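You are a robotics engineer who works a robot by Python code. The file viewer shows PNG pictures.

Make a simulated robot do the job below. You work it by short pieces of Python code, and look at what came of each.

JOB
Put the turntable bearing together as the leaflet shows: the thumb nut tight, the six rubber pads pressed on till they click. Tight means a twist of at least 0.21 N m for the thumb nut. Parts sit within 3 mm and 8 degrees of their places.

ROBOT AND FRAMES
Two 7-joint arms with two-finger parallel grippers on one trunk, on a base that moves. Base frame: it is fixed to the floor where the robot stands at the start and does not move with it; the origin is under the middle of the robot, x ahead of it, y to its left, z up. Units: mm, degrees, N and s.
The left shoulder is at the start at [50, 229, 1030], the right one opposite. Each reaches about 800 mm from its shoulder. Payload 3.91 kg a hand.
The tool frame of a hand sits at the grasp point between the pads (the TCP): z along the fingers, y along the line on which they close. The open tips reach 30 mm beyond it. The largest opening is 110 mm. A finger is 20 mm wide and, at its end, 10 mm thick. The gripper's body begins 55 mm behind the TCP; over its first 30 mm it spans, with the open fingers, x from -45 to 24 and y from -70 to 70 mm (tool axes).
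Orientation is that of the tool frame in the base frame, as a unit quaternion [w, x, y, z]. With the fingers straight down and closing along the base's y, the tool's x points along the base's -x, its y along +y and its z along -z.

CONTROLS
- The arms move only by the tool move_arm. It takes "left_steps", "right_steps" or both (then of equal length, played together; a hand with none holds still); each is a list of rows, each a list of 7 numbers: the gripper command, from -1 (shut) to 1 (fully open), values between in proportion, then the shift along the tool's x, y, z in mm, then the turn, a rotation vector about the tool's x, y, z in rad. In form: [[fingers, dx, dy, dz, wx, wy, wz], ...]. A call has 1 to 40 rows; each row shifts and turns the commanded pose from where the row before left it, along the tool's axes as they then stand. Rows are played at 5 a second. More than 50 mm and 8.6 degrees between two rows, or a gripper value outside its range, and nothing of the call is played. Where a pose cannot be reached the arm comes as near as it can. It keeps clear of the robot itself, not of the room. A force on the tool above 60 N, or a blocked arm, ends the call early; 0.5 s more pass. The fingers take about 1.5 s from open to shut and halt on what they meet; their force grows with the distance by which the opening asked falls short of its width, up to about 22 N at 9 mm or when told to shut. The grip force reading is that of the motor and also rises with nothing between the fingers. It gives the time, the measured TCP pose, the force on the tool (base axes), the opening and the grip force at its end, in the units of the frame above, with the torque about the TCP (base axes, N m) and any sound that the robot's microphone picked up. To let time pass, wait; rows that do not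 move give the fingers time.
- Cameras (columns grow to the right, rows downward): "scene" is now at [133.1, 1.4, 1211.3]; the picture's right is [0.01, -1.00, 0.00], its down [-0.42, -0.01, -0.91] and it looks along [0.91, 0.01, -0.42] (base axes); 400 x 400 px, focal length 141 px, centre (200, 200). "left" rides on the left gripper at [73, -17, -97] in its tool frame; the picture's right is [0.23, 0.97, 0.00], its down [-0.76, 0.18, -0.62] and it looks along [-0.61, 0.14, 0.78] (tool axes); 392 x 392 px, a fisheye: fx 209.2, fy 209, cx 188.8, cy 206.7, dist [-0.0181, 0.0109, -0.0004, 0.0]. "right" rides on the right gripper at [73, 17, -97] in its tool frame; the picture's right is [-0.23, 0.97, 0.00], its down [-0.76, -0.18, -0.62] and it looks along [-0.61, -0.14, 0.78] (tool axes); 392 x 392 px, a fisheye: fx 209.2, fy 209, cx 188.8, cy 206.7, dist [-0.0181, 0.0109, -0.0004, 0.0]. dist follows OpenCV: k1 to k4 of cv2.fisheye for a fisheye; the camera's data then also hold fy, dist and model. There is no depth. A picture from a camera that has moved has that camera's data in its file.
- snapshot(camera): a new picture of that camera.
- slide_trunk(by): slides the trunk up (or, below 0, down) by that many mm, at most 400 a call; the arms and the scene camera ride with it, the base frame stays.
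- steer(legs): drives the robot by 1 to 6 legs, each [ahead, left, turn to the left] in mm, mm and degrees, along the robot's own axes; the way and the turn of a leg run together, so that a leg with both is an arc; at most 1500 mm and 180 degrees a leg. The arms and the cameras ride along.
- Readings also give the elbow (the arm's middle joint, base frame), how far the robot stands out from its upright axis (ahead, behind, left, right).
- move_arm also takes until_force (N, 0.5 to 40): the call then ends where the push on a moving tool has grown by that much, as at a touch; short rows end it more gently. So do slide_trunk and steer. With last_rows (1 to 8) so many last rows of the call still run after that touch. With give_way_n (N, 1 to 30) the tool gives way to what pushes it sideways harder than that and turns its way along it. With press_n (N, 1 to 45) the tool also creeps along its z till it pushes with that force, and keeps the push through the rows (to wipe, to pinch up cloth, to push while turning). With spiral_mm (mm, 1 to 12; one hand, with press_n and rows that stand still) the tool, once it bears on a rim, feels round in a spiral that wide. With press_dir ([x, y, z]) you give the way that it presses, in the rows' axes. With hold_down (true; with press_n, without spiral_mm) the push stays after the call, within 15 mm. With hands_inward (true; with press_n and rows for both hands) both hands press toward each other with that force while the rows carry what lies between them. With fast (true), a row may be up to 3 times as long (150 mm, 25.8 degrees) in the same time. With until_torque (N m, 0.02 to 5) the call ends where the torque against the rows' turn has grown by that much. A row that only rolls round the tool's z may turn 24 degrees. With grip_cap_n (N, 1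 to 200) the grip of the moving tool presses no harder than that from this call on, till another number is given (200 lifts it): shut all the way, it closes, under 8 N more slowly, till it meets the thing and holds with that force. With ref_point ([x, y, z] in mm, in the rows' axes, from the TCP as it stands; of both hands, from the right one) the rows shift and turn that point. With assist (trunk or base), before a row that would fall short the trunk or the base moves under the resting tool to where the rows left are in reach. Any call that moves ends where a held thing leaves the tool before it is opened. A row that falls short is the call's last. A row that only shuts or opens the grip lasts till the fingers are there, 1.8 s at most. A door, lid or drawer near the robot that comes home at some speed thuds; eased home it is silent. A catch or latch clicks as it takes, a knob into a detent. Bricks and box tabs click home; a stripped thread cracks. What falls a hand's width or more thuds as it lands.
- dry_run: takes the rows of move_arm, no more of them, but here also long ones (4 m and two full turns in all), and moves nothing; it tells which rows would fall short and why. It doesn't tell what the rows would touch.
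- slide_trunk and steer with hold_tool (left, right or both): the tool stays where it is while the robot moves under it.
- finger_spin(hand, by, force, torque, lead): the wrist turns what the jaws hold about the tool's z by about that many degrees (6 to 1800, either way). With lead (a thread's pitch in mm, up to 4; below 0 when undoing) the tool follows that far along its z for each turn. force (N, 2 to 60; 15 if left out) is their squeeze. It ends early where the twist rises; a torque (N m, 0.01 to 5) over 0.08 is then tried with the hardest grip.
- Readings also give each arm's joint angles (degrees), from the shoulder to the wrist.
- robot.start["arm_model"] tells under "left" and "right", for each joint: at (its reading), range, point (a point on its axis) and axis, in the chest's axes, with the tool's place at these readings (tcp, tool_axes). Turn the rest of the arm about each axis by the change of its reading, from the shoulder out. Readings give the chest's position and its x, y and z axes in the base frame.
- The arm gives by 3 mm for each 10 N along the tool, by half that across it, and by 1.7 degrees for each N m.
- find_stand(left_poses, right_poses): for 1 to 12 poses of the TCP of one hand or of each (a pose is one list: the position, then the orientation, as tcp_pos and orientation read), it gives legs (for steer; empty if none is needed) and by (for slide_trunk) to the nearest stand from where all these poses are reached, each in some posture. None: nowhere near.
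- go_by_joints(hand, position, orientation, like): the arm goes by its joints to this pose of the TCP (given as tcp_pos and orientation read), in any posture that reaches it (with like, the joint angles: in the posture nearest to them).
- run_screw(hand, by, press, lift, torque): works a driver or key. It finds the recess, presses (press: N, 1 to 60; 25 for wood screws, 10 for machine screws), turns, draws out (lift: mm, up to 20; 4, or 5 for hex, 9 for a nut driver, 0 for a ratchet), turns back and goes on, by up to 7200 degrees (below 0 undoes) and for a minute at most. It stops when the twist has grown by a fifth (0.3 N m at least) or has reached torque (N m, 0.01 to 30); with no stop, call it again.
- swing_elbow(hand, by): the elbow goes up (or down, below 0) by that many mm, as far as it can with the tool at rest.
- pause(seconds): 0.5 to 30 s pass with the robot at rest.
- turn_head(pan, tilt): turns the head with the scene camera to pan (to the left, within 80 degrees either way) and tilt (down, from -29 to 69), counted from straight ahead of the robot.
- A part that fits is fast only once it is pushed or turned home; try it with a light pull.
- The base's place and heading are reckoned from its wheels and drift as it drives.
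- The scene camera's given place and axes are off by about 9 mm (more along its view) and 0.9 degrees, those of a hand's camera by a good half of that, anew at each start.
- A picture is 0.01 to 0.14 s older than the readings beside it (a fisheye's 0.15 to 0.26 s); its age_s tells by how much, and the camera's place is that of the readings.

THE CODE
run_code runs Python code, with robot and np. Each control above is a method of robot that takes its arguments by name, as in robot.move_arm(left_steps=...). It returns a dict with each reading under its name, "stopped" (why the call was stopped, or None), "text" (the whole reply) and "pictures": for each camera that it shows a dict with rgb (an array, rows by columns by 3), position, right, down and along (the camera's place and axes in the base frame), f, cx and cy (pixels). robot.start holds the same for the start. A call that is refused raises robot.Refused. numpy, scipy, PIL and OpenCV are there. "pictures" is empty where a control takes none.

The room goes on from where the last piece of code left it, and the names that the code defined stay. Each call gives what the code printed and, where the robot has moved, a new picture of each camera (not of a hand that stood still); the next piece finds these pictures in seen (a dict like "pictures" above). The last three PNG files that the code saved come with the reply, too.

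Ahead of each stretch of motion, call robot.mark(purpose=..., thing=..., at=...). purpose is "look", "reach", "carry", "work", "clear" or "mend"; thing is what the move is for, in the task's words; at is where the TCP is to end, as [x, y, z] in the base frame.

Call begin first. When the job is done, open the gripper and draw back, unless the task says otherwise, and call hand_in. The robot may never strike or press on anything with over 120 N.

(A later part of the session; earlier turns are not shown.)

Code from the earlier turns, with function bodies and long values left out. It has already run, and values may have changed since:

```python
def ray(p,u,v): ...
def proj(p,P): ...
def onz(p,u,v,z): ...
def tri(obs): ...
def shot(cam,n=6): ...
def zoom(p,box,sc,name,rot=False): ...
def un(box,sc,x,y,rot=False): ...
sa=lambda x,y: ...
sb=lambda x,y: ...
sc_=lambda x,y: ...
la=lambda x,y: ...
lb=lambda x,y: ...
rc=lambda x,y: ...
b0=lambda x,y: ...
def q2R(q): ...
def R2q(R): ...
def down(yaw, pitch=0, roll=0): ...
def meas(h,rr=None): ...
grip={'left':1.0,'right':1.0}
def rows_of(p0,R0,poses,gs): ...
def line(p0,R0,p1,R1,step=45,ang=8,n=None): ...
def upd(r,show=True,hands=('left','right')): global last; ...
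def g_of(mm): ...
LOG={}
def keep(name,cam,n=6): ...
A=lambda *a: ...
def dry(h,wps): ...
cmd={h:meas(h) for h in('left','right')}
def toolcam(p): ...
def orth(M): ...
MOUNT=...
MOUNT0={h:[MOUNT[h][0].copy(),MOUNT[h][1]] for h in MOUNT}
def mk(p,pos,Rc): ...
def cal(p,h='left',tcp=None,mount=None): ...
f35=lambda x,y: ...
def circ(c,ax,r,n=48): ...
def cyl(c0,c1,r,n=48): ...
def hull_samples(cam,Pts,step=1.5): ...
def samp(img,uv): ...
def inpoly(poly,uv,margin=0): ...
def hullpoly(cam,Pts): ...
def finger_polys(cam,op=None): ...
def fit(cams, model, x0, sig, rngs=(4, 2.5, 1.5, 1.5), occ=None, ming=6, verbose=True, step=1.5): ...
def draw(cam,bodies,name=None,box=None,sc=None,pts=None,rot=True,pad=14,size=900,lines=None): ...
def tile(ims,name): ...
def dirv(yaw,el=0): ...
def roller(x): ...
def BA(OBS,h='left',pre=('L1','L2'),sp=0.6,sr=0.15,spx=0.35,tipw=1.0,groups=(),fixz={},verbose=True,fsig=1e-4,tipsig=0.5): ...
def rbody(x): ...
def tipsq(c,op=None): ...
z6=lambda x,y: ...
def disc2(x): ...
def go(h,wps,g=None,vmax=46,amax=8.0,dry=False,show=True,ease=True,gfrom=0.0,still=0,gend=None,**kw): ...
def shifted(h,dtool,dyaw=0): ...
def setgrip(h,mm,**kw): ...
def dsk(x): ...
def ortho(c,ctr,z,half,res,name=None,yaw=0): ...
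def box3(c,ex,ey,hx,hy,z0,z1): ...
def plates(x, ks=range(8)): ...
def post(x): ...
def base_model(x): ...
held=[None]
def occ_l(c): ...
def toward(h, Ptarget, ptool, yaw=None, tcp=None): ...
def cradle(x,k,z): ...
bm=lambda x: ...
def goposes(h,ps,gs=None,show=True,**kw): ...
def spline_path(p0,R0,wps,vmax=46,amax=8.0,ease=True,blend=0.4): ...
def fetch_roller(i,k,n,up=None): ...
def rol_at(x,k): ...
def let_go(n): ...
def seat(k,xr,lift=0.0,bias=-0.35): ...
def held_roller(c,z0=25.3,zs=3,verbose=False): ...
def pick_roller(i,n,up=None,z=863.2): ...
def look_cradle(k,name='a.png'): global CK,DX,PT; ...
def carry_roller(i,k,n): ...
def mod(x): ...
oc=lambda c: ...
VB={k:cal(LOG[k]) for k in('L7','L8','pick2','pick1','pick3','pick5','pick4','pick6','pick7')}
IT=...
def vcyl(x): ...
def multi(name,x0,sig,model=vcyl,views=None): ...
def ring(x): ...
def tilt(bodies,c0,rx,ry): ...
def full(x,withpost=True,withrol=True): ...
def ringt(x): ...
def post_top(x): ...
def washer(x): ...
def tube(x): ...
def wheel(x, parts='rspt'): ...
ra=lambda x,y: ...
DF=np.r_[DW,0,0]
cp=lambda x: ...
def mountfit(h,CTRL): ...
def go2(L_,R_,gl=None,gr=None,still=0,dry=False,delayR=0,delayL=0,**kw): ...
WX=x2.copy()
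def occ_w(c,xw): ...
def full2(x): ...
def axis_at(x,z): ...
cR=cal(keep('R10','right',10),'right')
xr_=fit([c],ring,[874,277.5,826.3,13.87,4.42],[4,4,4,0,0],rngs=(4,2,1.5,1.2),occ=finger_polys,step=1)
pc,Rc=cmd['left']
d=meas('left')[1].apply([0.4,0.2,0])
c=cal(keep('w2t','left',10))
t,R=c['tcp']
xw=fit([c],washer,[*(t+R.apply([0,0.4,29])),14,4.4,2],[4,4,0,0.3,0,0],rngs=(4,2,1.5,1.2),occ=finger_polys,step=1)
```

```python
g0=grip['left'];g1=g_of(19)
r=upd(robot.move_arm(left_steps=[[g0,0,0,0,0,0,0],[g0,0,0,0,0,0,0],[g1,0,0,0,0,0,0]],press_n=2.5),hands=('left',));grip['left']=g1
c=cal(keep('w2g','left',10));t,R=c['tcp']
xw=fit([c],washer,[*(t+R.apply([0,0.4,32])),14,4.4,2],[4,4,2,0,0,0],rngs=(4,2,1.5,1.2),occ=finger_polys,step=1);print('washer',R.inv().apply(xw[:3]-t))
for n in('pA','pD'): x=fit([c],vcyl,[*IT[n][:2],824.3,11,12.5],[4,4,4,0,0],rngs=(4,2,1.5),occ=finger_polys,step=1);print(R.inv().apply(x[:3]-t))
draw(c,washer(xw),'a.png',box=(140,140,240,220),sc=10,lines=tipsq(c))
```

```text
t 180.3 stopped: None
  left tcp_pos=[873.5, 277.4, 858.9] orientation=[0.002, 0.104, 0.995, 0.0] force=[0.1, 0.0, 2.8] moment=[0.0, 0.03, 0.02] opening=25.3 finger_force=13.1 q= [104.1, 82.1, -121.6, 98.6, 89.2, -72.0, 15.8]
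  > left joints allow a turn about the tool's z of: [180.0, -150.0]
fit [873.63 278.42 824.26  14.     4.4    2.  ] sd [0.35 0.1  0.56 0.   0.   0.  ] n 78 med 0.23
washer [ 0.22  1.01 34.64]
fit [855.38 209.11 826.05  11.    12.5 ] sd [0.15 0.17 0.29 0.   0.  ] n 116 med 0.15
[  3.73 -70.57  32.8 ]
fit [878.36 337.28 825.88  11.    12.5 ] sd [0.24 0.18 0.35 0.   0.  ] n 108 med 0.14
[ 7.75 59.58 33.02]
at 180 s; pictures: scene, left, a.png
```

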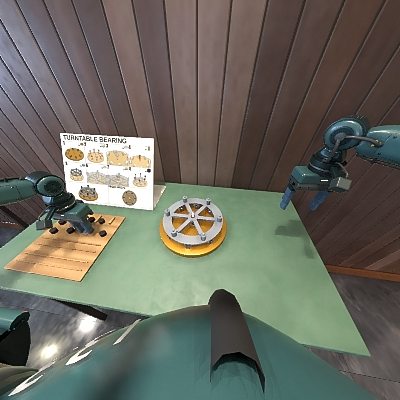

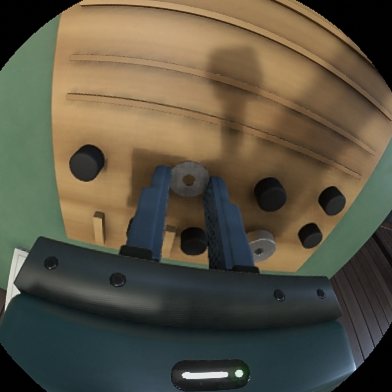

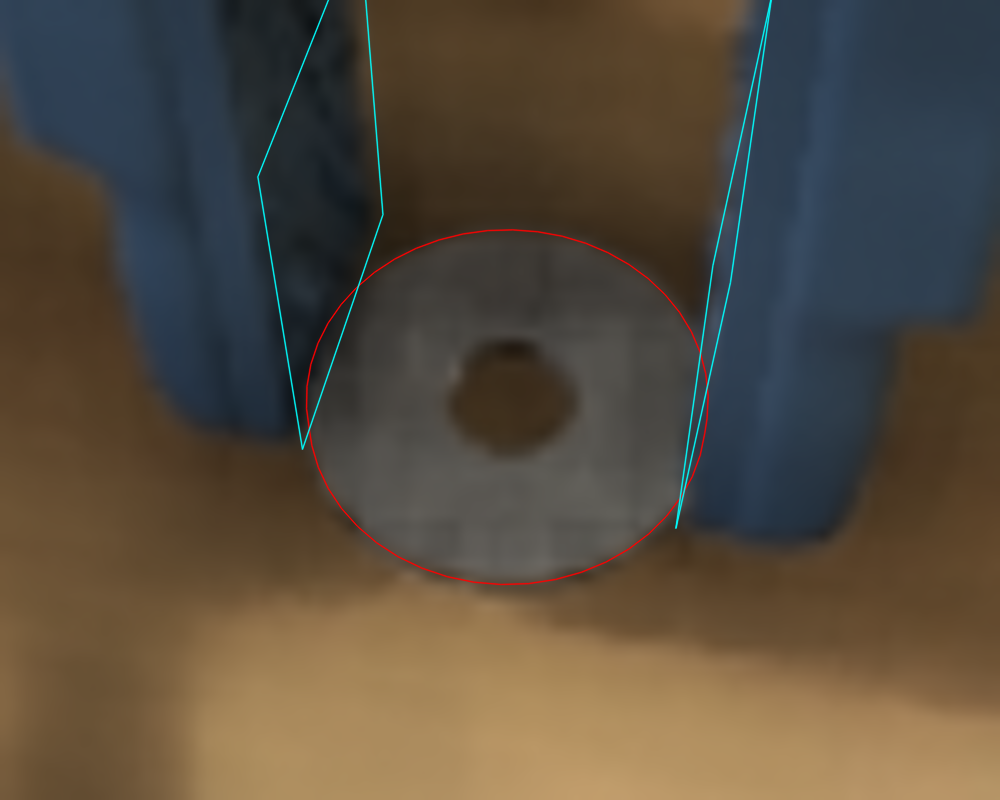

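```python
cmd['left']=(A(873.3,277.2,857.3),meas('left')[1])
robot.mark(purpose="carry",thing="the second washer onto the post",at=[874,-126,918])
pc,Rc=cmd['left']
go('left',[(pc+[0,0,6],Rc,5),(pc+[0,0,35],Rc,18)],still=1)
c=cal(keep('w2l','left',10));t,R=c['tcp']
xw=fit([c],lambda x:tilt(washer(x),x[:3],x[6],x[7]),[*(t+R.apply([1.5,0.6,32])),13.9,4.4,2,0,0],[4,4,1,0,0,0,5,5],rngs=(4,2,1.5,1.2),occ=finger_polys,step=1);print('washer',R.inv().apply(xw[:3]-t))
draw(c,tilt(washer(xw),xw[:3],xw[6],xw[7]),'a.png',box=(140,140,240,220),sc=10)
```

```text
t 181.5 stopped: None
  left tcp_pos=[872.7, 277.2, 891.0] orientation=[0.002, 0.104, 0.995, 0.0] force=[1.1, 0.1, -0.2] moment=[0.04, 0.0, 0.04] opening=25.3 finger_force=13.6 q= [107.0, 83.7, -118.2, 100.2, 89.7, -78.2, 15.7]
  > left joints allow a turn about the tool's z of: [180.0, -150.0]
  err [-0.6  0.  -1.3] [0. 0. 0.] moved [-0.8 -0.2 32.1]
fit [870.79 277.78 858.71  13.9    4.4    2.    -0.02  -0.97] sd [0.51 0.12 0.87 0.   0.   0.   1.27 1.15] n 80 med 0.16
washer [ 2.11  0.16 32.28]
at 181 s; pictures: scene, left, a.png
```

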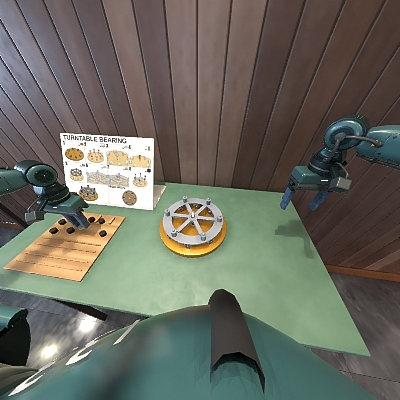

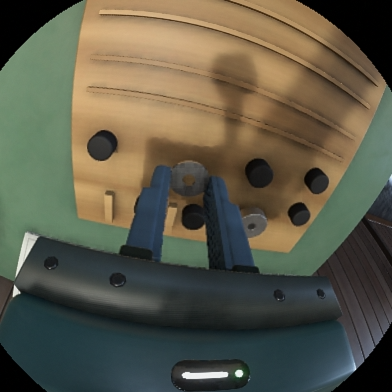

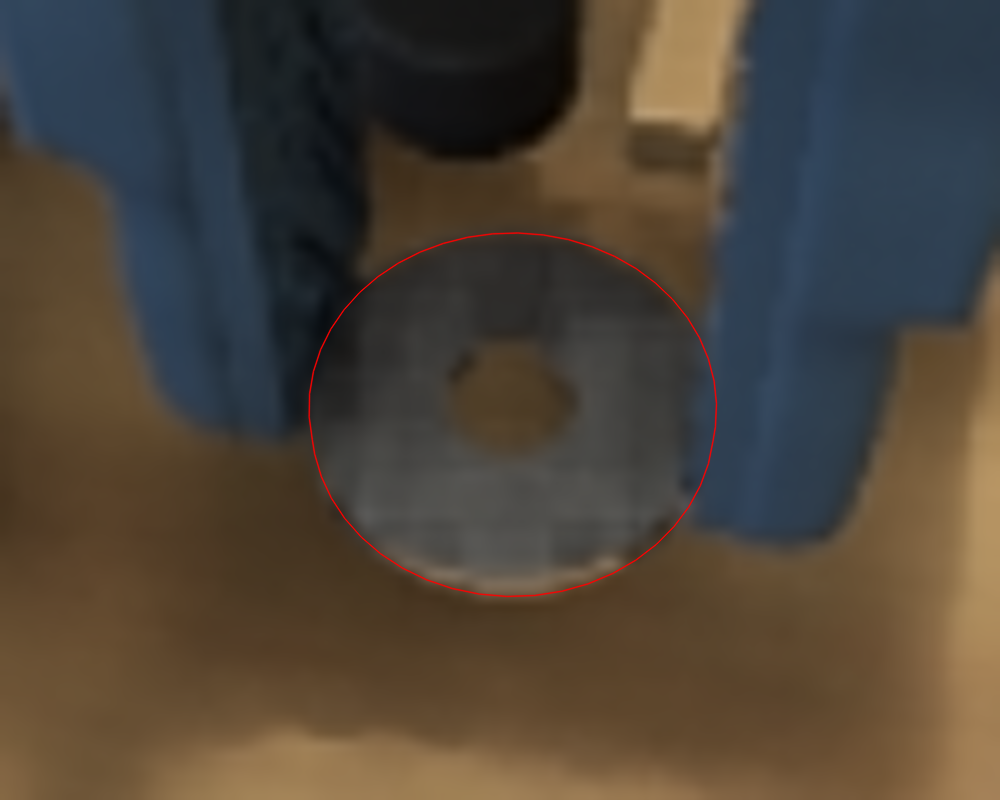

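```python
pc,Rc=cmd['left']
go('left',[(A(pc[0],pc[1]-25,955),Rc,30),(A(876,-127.5,968),down(-43),40),(A(876,-127.5,944),down(-43),12)],still=2)
c=cal(keep('w2h','left',12));t,R=c['tcp']
xw=fit([c],washer,[*(t+R.apply([2.1,0.2,32.2])),13.9,4.4,2],[4,4,0,0.2,0,0],rngs=(3,2,1.5,1.2),occ=finger_polys,step=1);PW=R.inv().apply(xw[:3]-t);print('washer',PW)
held[0]=[cyl(PW-[0,0,1],PW+[0,0,1],14.3)]
WA=WX.copy();WA[:4]=[874.3,-126,868,18.2]
xa=fit([c],wheel,WA,[5,5,4,5]+[0]*13+[.3,.3],rngs=(5,3,2,1.5),occ=occ_l)
def occ_a(c): return occ_l(c)+occ_w(c,xa)
x=fit([c],lambda x:full(x,False),DF,[5,5,5,2]+[0]*9+[.3,.3],rngs=(3,2,1.5,1.5),occ=occ_a)
print('post top by disc',R.inv().apply(post_top(x)-t),'by wheel',R.inv().apply(xa[:3]+[0,0,36]-t))
draw(c,wheel(xa)+full(x)[:1],'a.png',box=(20,0,370,280),sc=4)
draw(c,post(x)+washer(xw),'b.png',box=(160,140,220,205),sc=14,lines=[circ(xw[:3]+[0,0,1],[0,0,1],4.45),circ(post_top(x),[0,0,1],3.3)])
zoom(c,(160,140,220,205),14,'c.png',True)
```

```text
t 184.9 stopped: None
  left tcp_pos=[875.2, -126.5, 943.3] orientation=[-0.002, 0.369, 0.929, 0.0] force=[0.2, 0.6, 0.1] moment=[-0.01, 0.04, 0.0] opening=25.3 finger_force=12.9 q= [103.2, 23.8, -107.5, 92.5, 101.8, -77.7, 34.0]
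  > left joints allow a turn about the tool's z of: [200.0, -140.0]
  err [-0.8  1.  -0.7] [ 0.08  0.21 -0.33] moved [   2.5 -403.7   52.3]
fit [ 873.73 -124.89  911.11   13.95    4.4     2.  ] sd [0.09 0.09 0.   0.05 0.   0.  ] n 68 med 0.15
washer [ 2.06  0.2  32.2 ]
fit [ 874.07 -125.43  870.32   17.56  112.01   80.67    4.5    13.47    8.95   98.24    9.1    25.41    3.74   31.62    8.64   10.57   84.     -0.23    0.31] sd [0.02 0.02 0.04 0.02 0.   0.   0.   0.   0.   0.   0.   0.   0.   0.   0.   0.   0.   0.04 0.04] n 1329 med 0.26
fit [ 875.57 -126.13  839.4    77.7   130.     20.     95.6    11.45    3.7    16.2    22.      4.     66.      0.13    0.19] sd [0.23 0.25 0.39 0.32 0.   0.   0.   0.   0.   0.   0.   0.   0.   0.31 0.35] n 206 med 0.18
post top by disc [-0.42  0.62 37.9 ] by wheel [ 1.42  0.05 36.98]
at 185 s; pictures: scene, left, a.png, b.png, c.png
```

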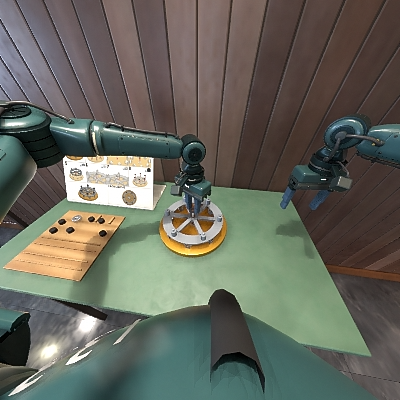

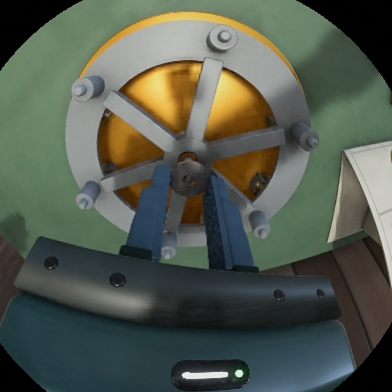

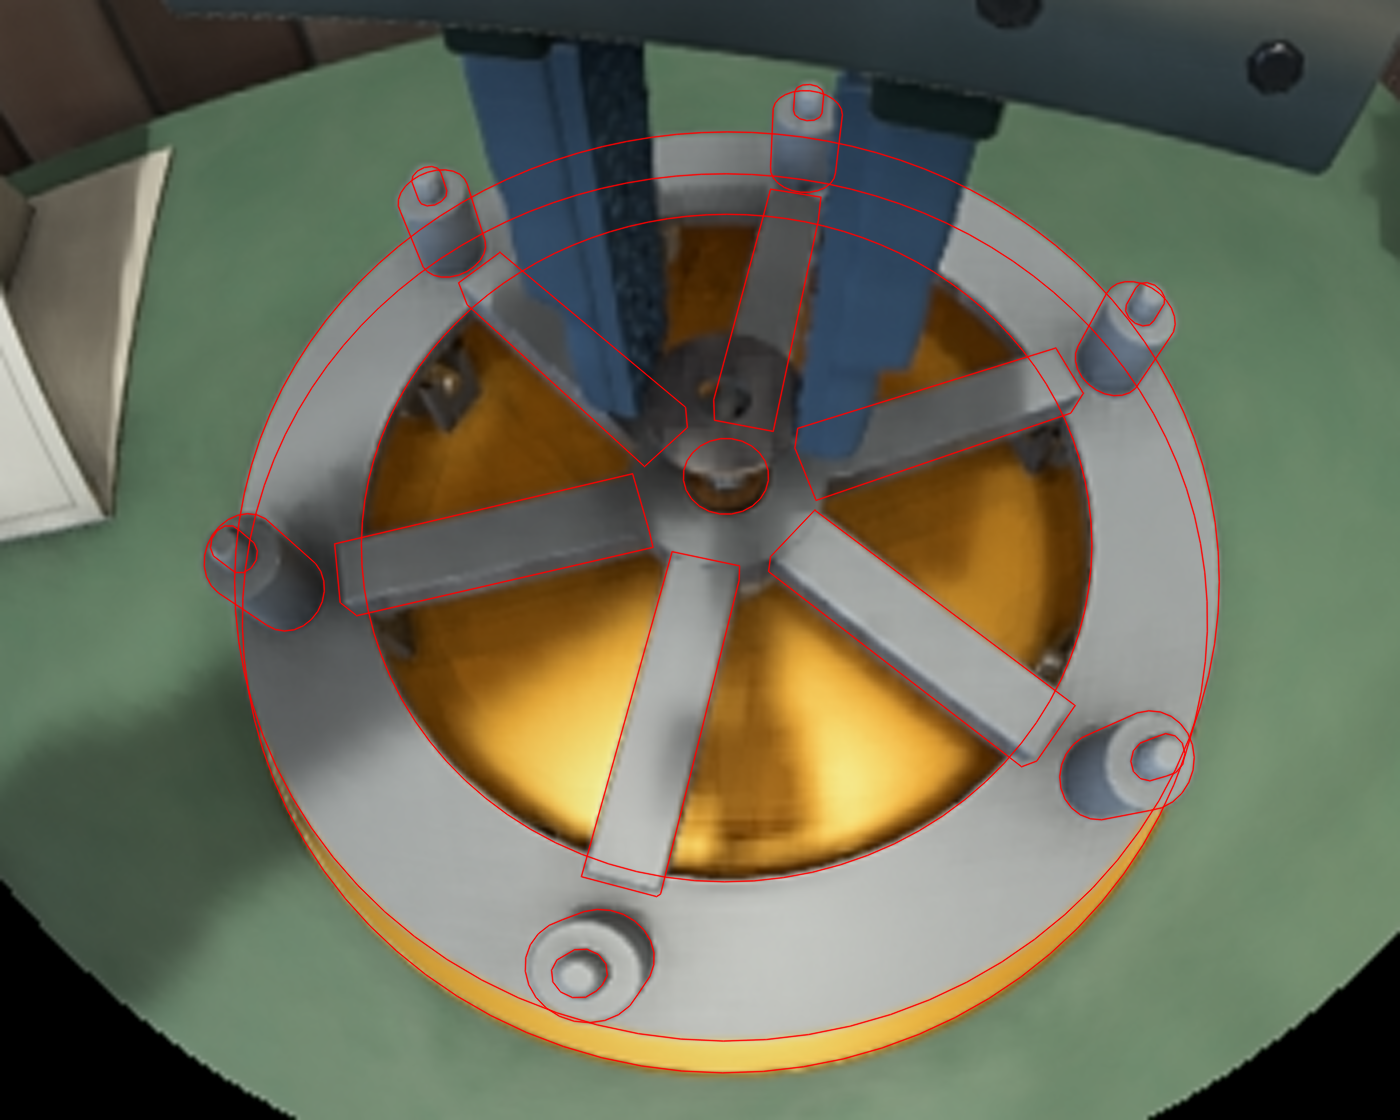

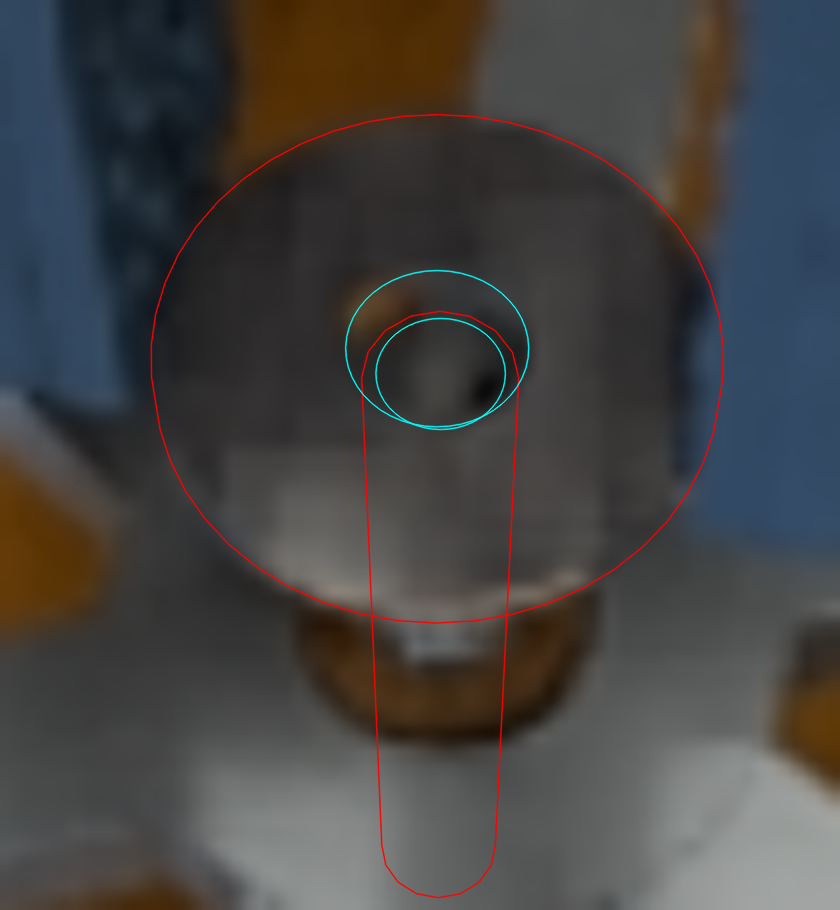

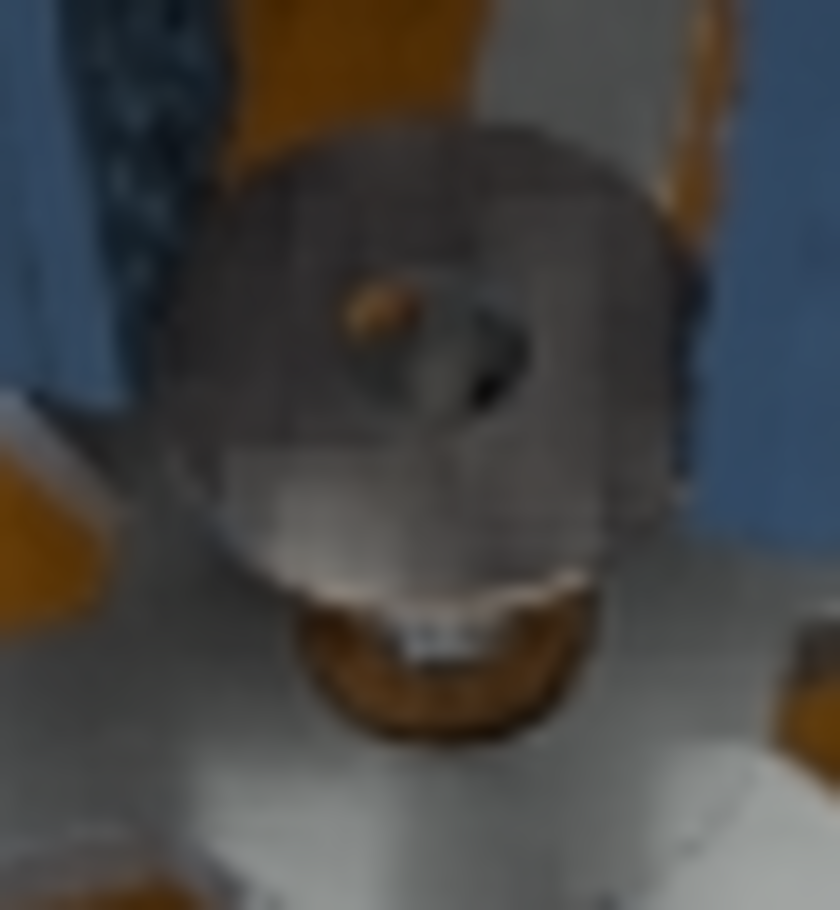

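```python
c=cal(keep('w2h','left',30));t,R=c['tcp']
def zoomc(p,box,sc,name,lo=20,hi=110):
    q=dict(p);q['rgb']=(np.asarray(p['rgb'],float)-lo)*255/(hi-lo);zoom(q,box,sc,name,True)
zoomc(c,(172,150,208,195),22,'a.png',25,90)
for zd in(838.4,839.4,840.4):
    x1=x.copy();x1[2]=zd;x1=fit([c],lambda x:full(x,False)[:1],x1,[5,5,0,0]+[0]*9+[.15,.15],rngs=(2,1.5,1.5),occ=occ_a,verbose=False)
    P=onz(c,*un((160,140,220,205),14,444,662,True),zd+44.3);v=P-c['position'];v[2]=0;v/=np.linalg.norm(v)
    print(zd,'rim',R.inv().apply(post_top(x1)-t),'post edge',R.inv().apply(P+4*v+[0,0,21.7]-t))
```

```text
838.4 rim [-2.74  3.07 38.93] post edge [ 1.27 -0.09 38.91]
839.4 rim [-0.62  0.64 37.9 ] post edge [ 1.73 -0.19 37.91]
840.4 rim [-0.75  0.73 36.9 ] post edge [ 2.18 -0.3  36.91]
at 185 s; pictures: a.png
```

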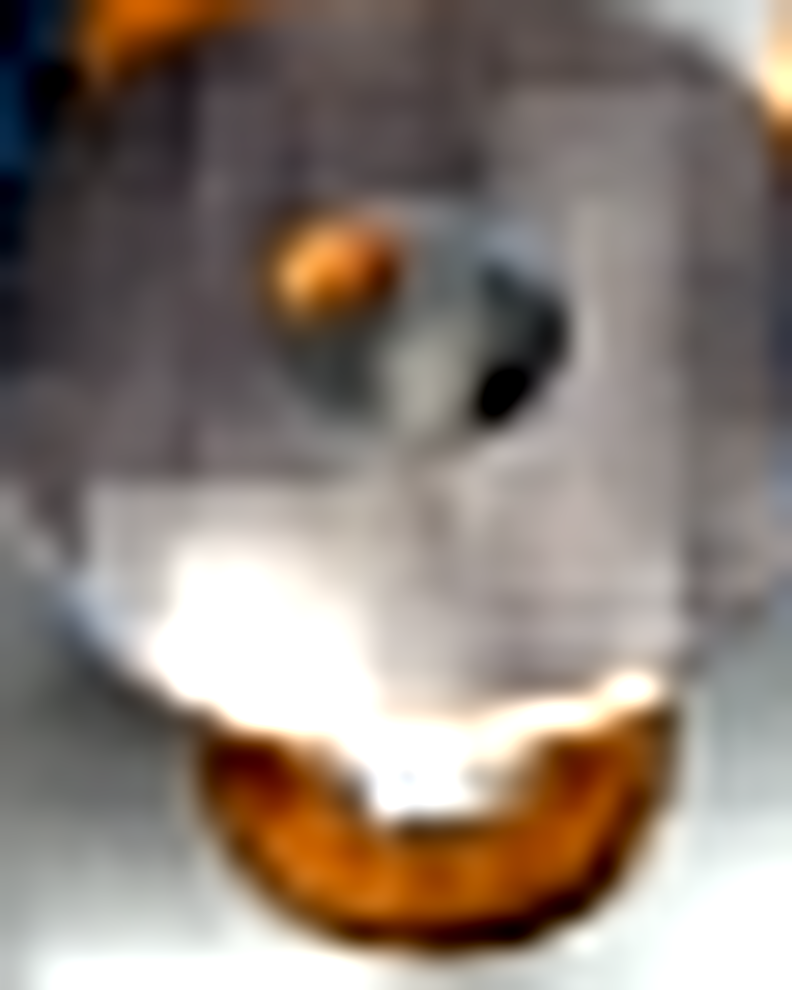

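```python
pc,Rc=cmd['left'];d=meas('left')[1].apply([-0.4,-0.2,0])
goposes('left',[(pc+d+[0,0,-z],Rc) for z in(1.2,2.6,3.9,5.2,6.6,8.5,11,14,17,20,22.5,24,25)],until_force=3.5)
c=cal(keep('w2i','left',8));t,R=c['tcp']
xa=fit([c],wheel,xa,[5,5,4,5]+[0]*13+[.3,.3],rngs=(5,3,2,1.5),occ=occ_l);print('wheel underside in tool',R.inv().apply(xa[:3]-t))
zoom(c,(150,145,230,220),10,'a.png',True)
```

```text
t 187.8 stopped: None
  left tcp_pos=[875.7, -127.8, 917.3] orientation=[-0.002, 0.369, 0.929, 0.0] force=[1.0, 0.8, -0.2] moment=[0.01, -0.03, -0.02] opening=25.3 finger_force=13.2 q= [100.5, 23.4, -108.6, 92.1, 99.4, -75.6, 34.4]
  > left joints allow a turn about the tool's z of: [200.0, -140.0]
  err [-0.45  0.12 -1.7 ] [ 0.08  0.21 -0.33] moved [  0.5  -1.3 -26. ]
fit [ 874.27 -125.77  868.13   17.55  112.01   80.67    4.5    13.47    8.95   98.24    9.1    25.41    3.74   31.62    8.64   10.57   84.     -0.16    0.31] sd [0.02 0.02 0.03 0.02 0.   0.   0.   0.   0.   0.   0.   0.   0.   0.   0.   0.   0.   0.03 0.03] n 1416 med 0.3
wheel underside in tool [ 2.25  0.57 49.18]
at 188 s; pictures: scene, left, a.png
```

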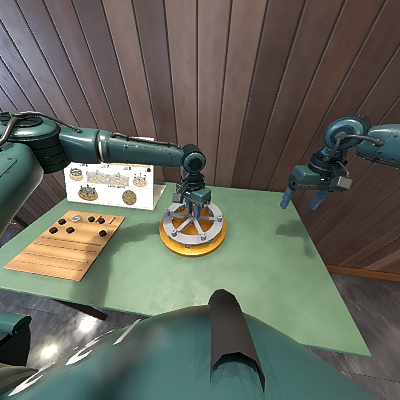

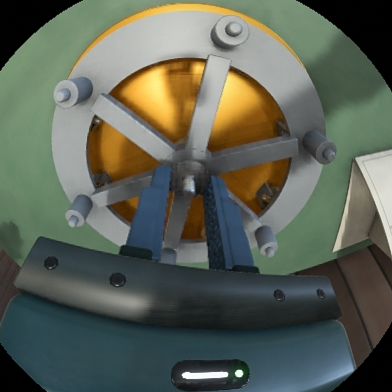

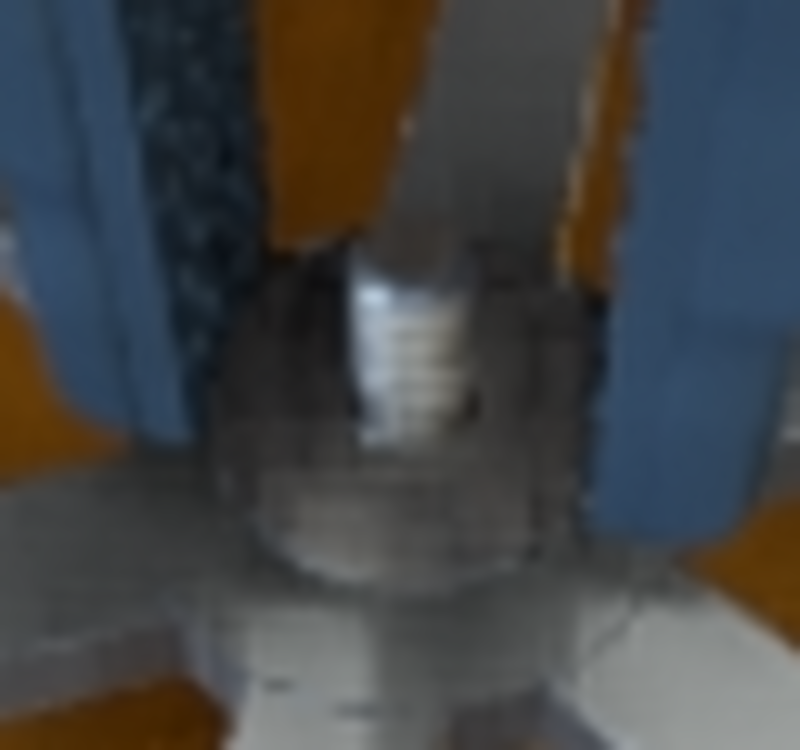

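```python
ims=[]
for k in('slg','pick7','pick4','w1g','w2g','pick3'):
    cc=cal(LOG[k]);uv=proj(cc,A(928,341.5,835));b=(int(uv[0]-32),int(uv[1]-32),min(392,int(uv[0]+32)),int(uv[1]+32));ims.append(draw(cc,[],box=b,sc=8))
tile(ims[:3],'a.png');tile(ims[3:],'b.png')
```

```text
at 188 s; pictures: a.png, b.png
```

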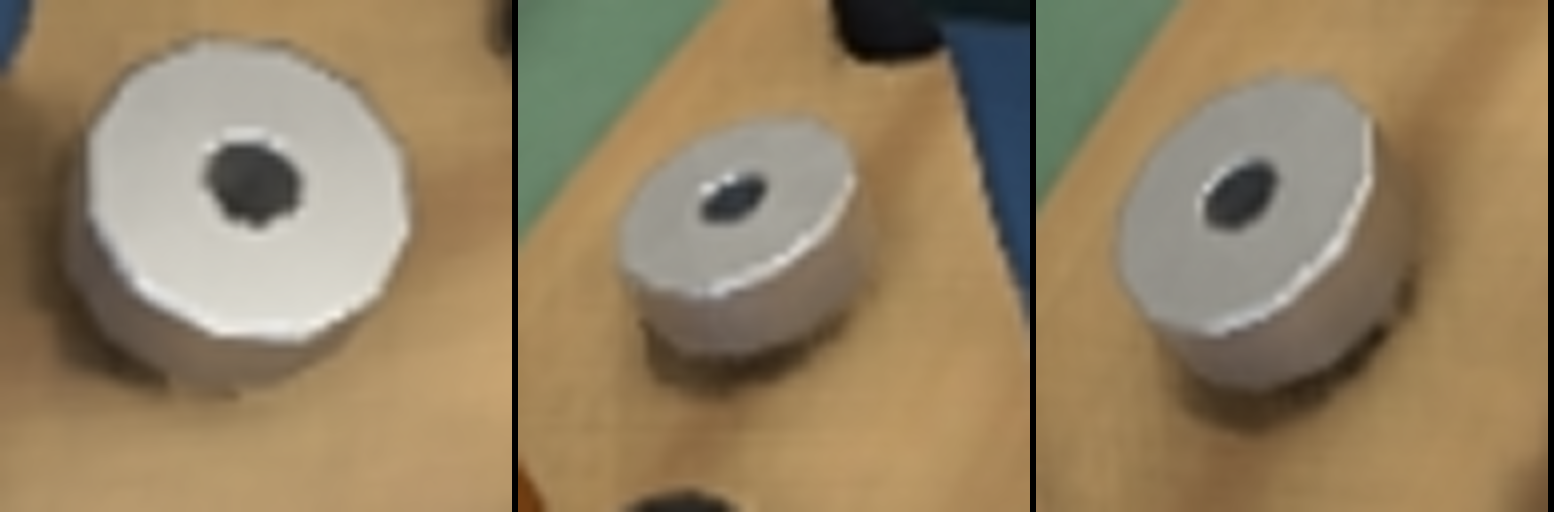

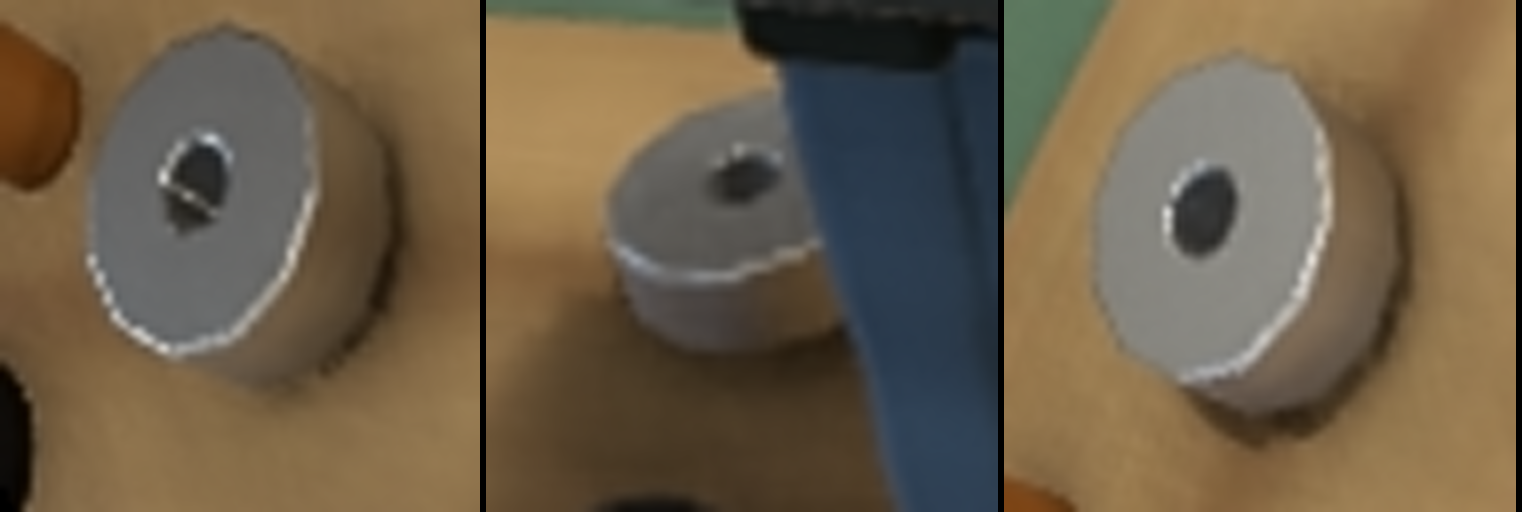

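```python
def ngon(c,r,ang,n=12): return np.array([np.asarray(c)+r*dirv(ang+360*k/n) for k in range(n)])
def nut(x):
    top=ngon(x[:3],x[3],x[4]);bot=ngon(x[:3]-[0,0,x[5]],x[3],x[4])
    return [(top,[]),(circ(x[:3],[0,0,1],x[6],24),[]),(np.vstack([top,bot]),[cyl(x[:3],x[:3]+[0,0,.1],x[3])])]
vs=[cal(LOG[k]) for k in('slg','sl','pick7','pick4','pick3','w1')]
for a0 in(0,10,20):
    x=fit(vs,nut,[927.5,341.5,843.5,15,a0,12,3.6],[3,3,3,1,10,3,1],rngs=(4,3,2,1.5),occ=finger_polys)
NX=x
for a0 in(0,10,20): x=fit(vs[:1],nut,[*NX[:4],a0,*NX[5:]],[3,3,0,1,10,3,1],rngs=(3,2,1.5),occ=finger_polys,step=1)
tile([draw(cc,nut(NX),size=500) for cc in(vs[0],vs[2],vs[5])],'a.png')
```

```text
fit [931.07 339.66 840.06  15.77   6.01  14.22   4.29] sd [0.05 0.04 0.06 0.03 0.64 0.11 0.06] n 737 med 0.35
fit [931.06 339.7  840.08  15.76   9.36  14.23   4.28] sd [0.05 0.04 0.06 0.03 0.65 0.11 0.06] n 736 med 0.35
fit [931.03 339.73 840.14  15.79  14.73  14.24   4.28] sd [0.05 0.04 0.06 0.03 0.68 0.12 0.06] n 727 med 0.36
fit [931.15 339.94 840.14  15.78   7.82  11.17   4.38] sd [0.04 0.05 0.   0.04 0.79 0.21 0.08] n 209 med 0.18
fit [931.16 339.93 840.14  15.76   9.2   11.14   4.38] sd [0.04 0.05 0.   0.04 0.75 0.21 0.08] n 210 med 0.16
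fit [931.14 339.93 840.14  15.76  13.82  11.45   4.38] sd [0.04 0.05 0.   0.04 0.85 0.25 0.08] n 215 med 0.23
at 188 s; pictures: a.png
```

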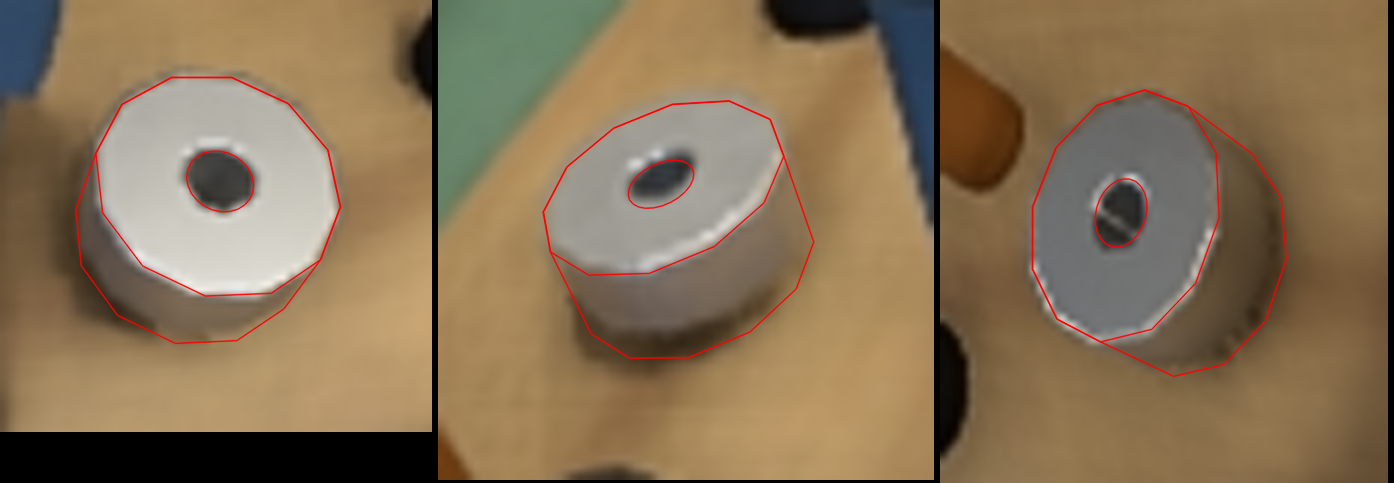

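```python
pc,Rc=cmd['left'];w=(pc+[0,0,-1.6],Rc)
goposes('left',[w,w],gs=[grip['left'],g_of(42)],show=False);held[0]=None
robot.mark(purpose="clear",thing="the second washer",at=[876,-127,960])
go('left',[(A(pc[0],pc[1],962),Rc)],vmax=30,show=False)
c=cal(keep('w2r','left',6));zoom(c,(140,110,240,210),8,'b.png',True)
NP=A(930,340.3,0)
robot.mark(purpose="reach",thing="the thumb nut",at=[NP[0],NP[1],863])
go('left',[(A(NP[0],NP[1],950),down(-36)),(A(NP[0],NP[1],886),down(-36),24)],still=2)
c=cal(keep('nut','left',12));t,R=c['tcp']
x=fit([c],nut,[*NX[:2],840.1,15.77,9,11.2,4.35],[4,4,3,0,8,1,.3],rngs=(5,3,2,1.5),occ=finger_polys,step=1);print(R.inv().apply(x[:3]-t))
for n in('pD','pE','pF'): xx=fit([c],vcyl,[*IT[n][:2],824.3,11,12.5],[4,4,4,0,0],rngs=(4,2,1.5),occ=finger_polys,step=1)
draw(c,nut(x),'a.png',box=(140,130,240,220),sc=9)
```

```text
t 192.8 stopped: None
  left tcp_pos=[930.7, 341.0, 884.7] orientation=[0.0, 0.311, 0.95, -0.001] force=[-0.4, 0.0, -0.1] moment=[-0.03, 0.01, 0.01] opening=42.4 finger_force=0.0 q= [99.6, 76.0, -114.5, 77.0, 95.9, -75.8, -24.9]
  > left joints allow a turn about the tool's z of: [140.0, -190.0]
  err [ 0.7  0.7 -1.3] [-0.11  0.04 -0.25] moved [ 56.7 468.8 -75.8]
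fit [930.64 340.76 842.88  15.77  11.11   9.36   4.46] sd [0.2  0.11 0.42 0.   0.99 0.36 0.14] n 207 med 0.28
[-0.07 -0.15 41.82]
fit [878.98 336.77 823.87  11.    12.5 ] sd [0.06 0.1  0.38 0.   0.  ] n 109 med 0.14
fit [923.94 394.05 823.73  11.    12.5 ] sd [0.18 0.08 0.41 0.   0.  ] n 104 med 0.14
fit [882.3  398.95 823.7   11.    12.5 ] sd [0.07 0.09 0.37 0.   0.  ] n 110 med 0.13
at 193 s; pictures: scene, left, b.png, a.png
```

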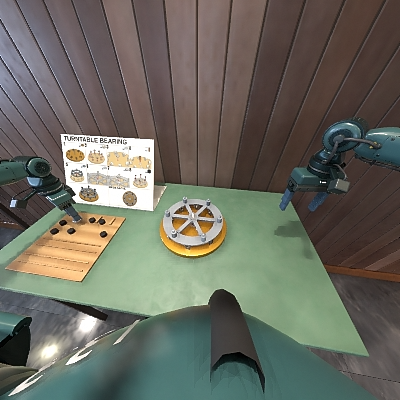

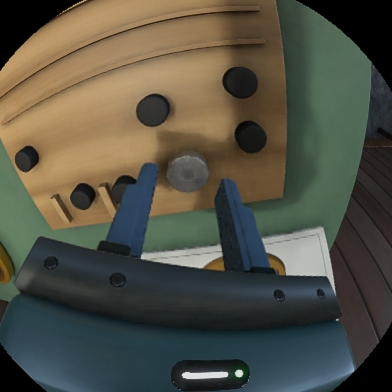

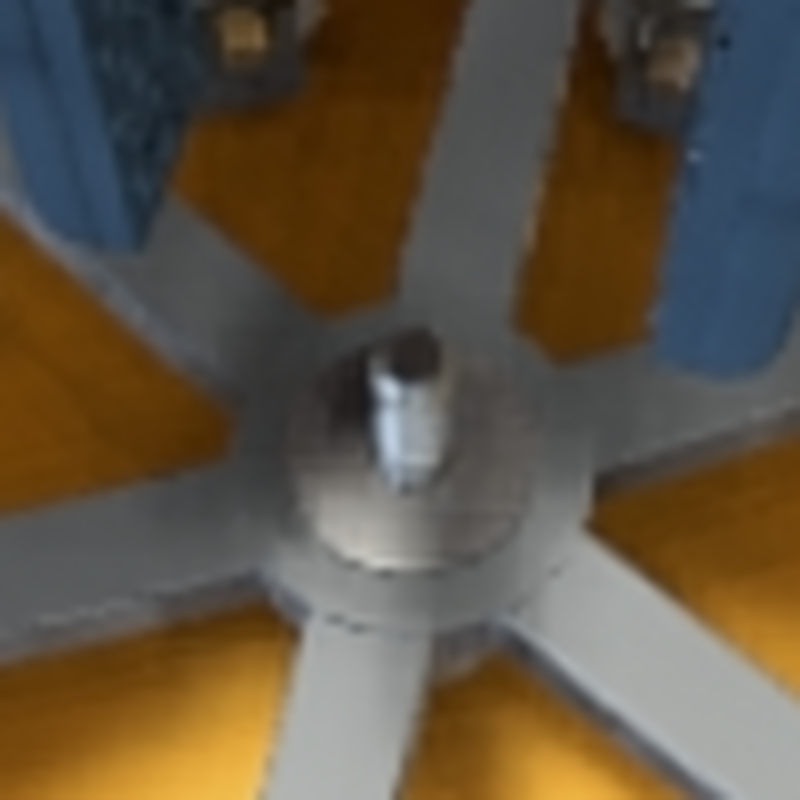

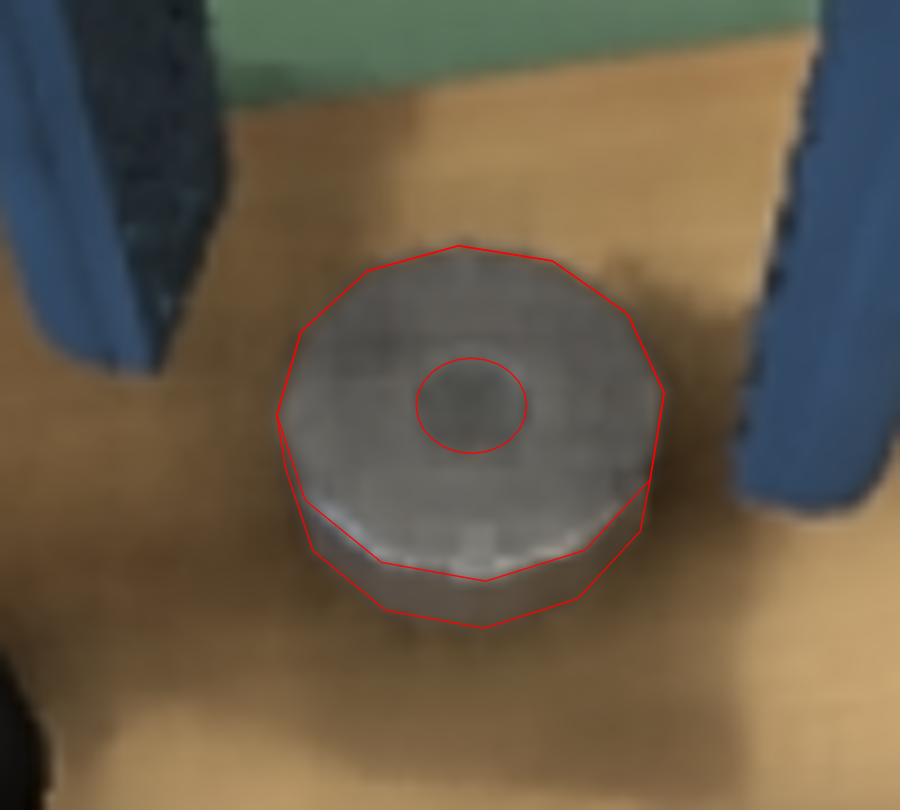

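```python
VB['nut']=c
w=shifted('left',[-0.1,-0.3,20.8],1.0)
go('left',[w],vmax=12,gend=-1)
c=cal(keep('nutg','left',12));t,R=c['tcp']
xp=[fit([c],vcyl,[*IT[n][:2],824.3,11,12.5],[4,4,4,0,0],rngs=(4,2,1.5),occ=finger_polys,step=1,verbose=False) for n in('pD','pE','pF')]
zb=np.mean([q[2] for q in xp]);print('board',zb,'in tool',t[2]-zb)
x=fit([c],nut,[*(t+R.apply([-1.2,.4,23.5])),15.9,10,10.5,4.35],[4,4,3,0,8,1,.3],rngs=(4,3,2,1.5),occ=finger_polys,step=1);print(R.inv().apply(x[:3]-t))
draw(c,nut(x),'a.png',box=(140,140,240,230),sc=9)
```

```text
t 194.2 stopped: None
  left tcp_pos=[929.6, 339.5, 863.9] orientation=[-0.001, 0.303, 0.953, -0.001] force=[-0.3, 0.4, -0.3] moment=[0.02, 0.0, 0.0] opening=30.0 finger_force=22.3 q= [96.6, 75.1, -114.9, 76.0, 96.5, -72.5, -24.2]
  > left joints allow a turn about the tool's z of: [140.0, -190.0]
  err [-0.29 -0.46 -1.3 ] [-0.07  0.14 -0.28] moved [ -1.1  -1.5 -20.8]
board 824.3892520143695 in tool 39.51074798563047
fit [929.17 340.24 843.08  15.9   11.66   9.42   3.85] sd [0.19 0.1  0.33 0.   0.87 0.23 0.11] n 181 med 0.2
[ 0.76  0.41 20.82]
at 194 s; pictures: scene, left, a.png
```

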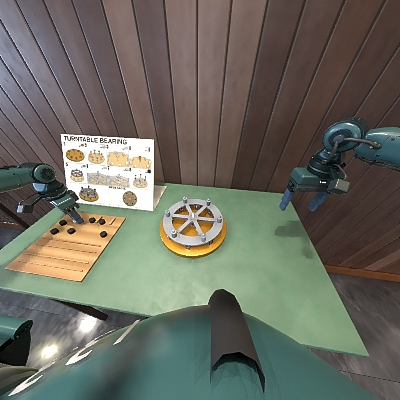

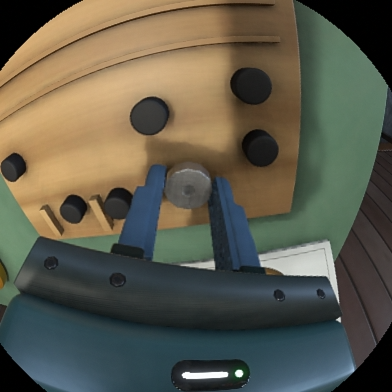

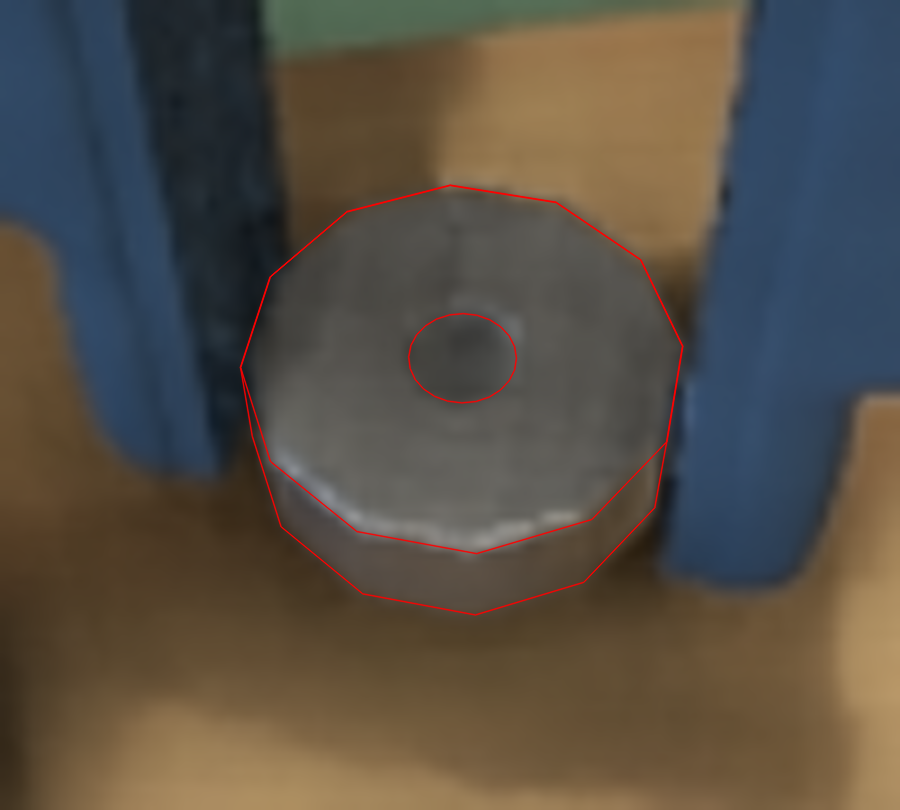

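```python
names=('slg','sl','pick7','pick4','pick3','pick5','w1','w1g','nut')
OB2={}
for k in names+('nutg',):
    cc=cal(LOG[k])
    for n in('pA','pB','pC','pD','pE','pF'):
        x0=[*IT[n][:2],824.3,11,12.5];uv=proj(cc,vcyl(np.array(x0))[0][0])
        if uv.min()<6 or uv.max()>385 or np.hypot(*(uv-[189,207]).T).max()>212: continue
        if any(inpoly(pl_,uv[::4]).any() for pl_ in finger_polys(cc)): continue
        q=fit([cc],vcyl,x0,[4,4,4,0,0],rngs=(5,3,2,1.5),verbose=False);OB2.setdefault(n,{})[k]=tuple(proj(cc,q[:3]+[0,0,6.25]))
    if k!='nutg':
        q=fit([cc],lambda x:nut(x)[:1],[931,340,840.5,15.9,10,11,4.3],[4,4,4,0,3,0,0],rngs=(4,2,1.5),occ=finger_polys,verbose=False,step=1);OB2.setdefault('nut',{})[k]=tuple(proj(cc,q[:3]))
OB2={n:o for n,o in OB2.items() if len(o)>1}
sv=MOUNT0['left'];MOUNT0['left']=MOUNT['left']
m2,cams2,X2=BA(OB2,pre=(),sp=1.1,sr=0.15,spx=0.25,tipw=0,groups=[['pA','pB','pC','pD','pE','pF']])
MOUNT0['left']=sv
for n in X2: print(n,X2[n])
print('nut top over board',X2['nut'][2]-(X2['pD'][2]-6.25))
```

```text
cost 18.4 n 178 mount [-0.15 -0.16 -0.01  0.02  0.25 -0.07] sd [0.92 0.91 3.5  0.14 0.17 0.24] drift,tipw,f,tipz [-0.  0. -0. -0.  0.  0.]
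  nut [-0.7  -0.22 -0.03 -0.02  0.01  0.13] rms 0.09 6
  nutg [ 0.57  0.49 -0.09  0.05 -0.03  0.02] rms 0.09 4
  pick3 [-0.   -0.68  0.58  0.03 -0.01 -0.1 ] rms 0.06 4
  pick4 [ 0.48  0.08 -0.25  0.02  0.06 -0.18] rms 0.26 5
  pick5 [-0.43  0.38  0.32  0.01  0.03 -0.14] rms 0.19 5
  pick7 [-0.08  0.17 -0.09 -0.03  0.01  0.06] rms 0.13 2
  sl [-0.04  0.08 -0.31  0.01  0.    0.07] rms 0.1 6
  slg [ 0.23 -0.78 -1.    0.08 -0.    0.05] rms 0.13 6
  w1 [ 0.11 -0.84  1.1  -0.    0.    0.03] rms 0.04 4
  w1g [-0.15  1.43 -0.19 -0.03 -0.01  0.03] rms 0.07 4
  tips [array([-0.5,  0.6]), array([0. , 0.4]), array([0.3, 0.7]), array([0.2, 0.4])]
pB [916.33 241.17 832.07]
pC [927.27 284.   832.11]
pD [877.52 337.03 832.05]
pE [921.71 393.71 832.09]
pF [880.55 398.23 832.05]
nut [930.78 340.17 840.02]
pA [855.32 209.85 832.07]
nut top over board 14.219949431450232
at 194 s; pictures: none, as the robot has not moved
```

```python
cg=cams2['nutg'];tg_,Rg_=cg['tcp'];uv=proj(c,x[:3])
P=onz(cg,*uv,X2['nut'][2]);pcam=np.stack([cg['right'],cg['down'],cg['along']])@(P-cg['position'])
PN=MOUNT['left'][0]+MOUNT['left'][1].apply(pcam);print('nut top in tool',PN,P,'board by same',)
YN=50
ctr=A(874.3,-126.0,0)-down(YN).apply([PN[0]+1.2,PN[1]-0.45,0]);print(ctr)
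pc,Rc=cmd['left']
Nw=[(A(pc[0],pc[1],945),Rc,30),(A(ctr[0],ctr[1],975),down(YN),40),(A(ctr[0],ctr[1],951),down(YN),12)]
go('left',Nw,dry=True)
p0_,R0_=cmd['left'];ps=spline_path(p0_,R0_,Nw)+[(A(ctr[0],ctr[1],944),down(YN-20*k)) for k in range(0,15)]
print(robot.dry_run(left_steps=rows_of(p0_,R0_,ps,[-1]*len(ps)))['text'])
```

```text
nut top in tool [-0.98  0.83 23.47] [931.03 340.21 840.02] board by same
[ 874.73 -126.07    0.  ]
18 every row is in reach
every row is in reach
at 194 s; pictures: scene
```

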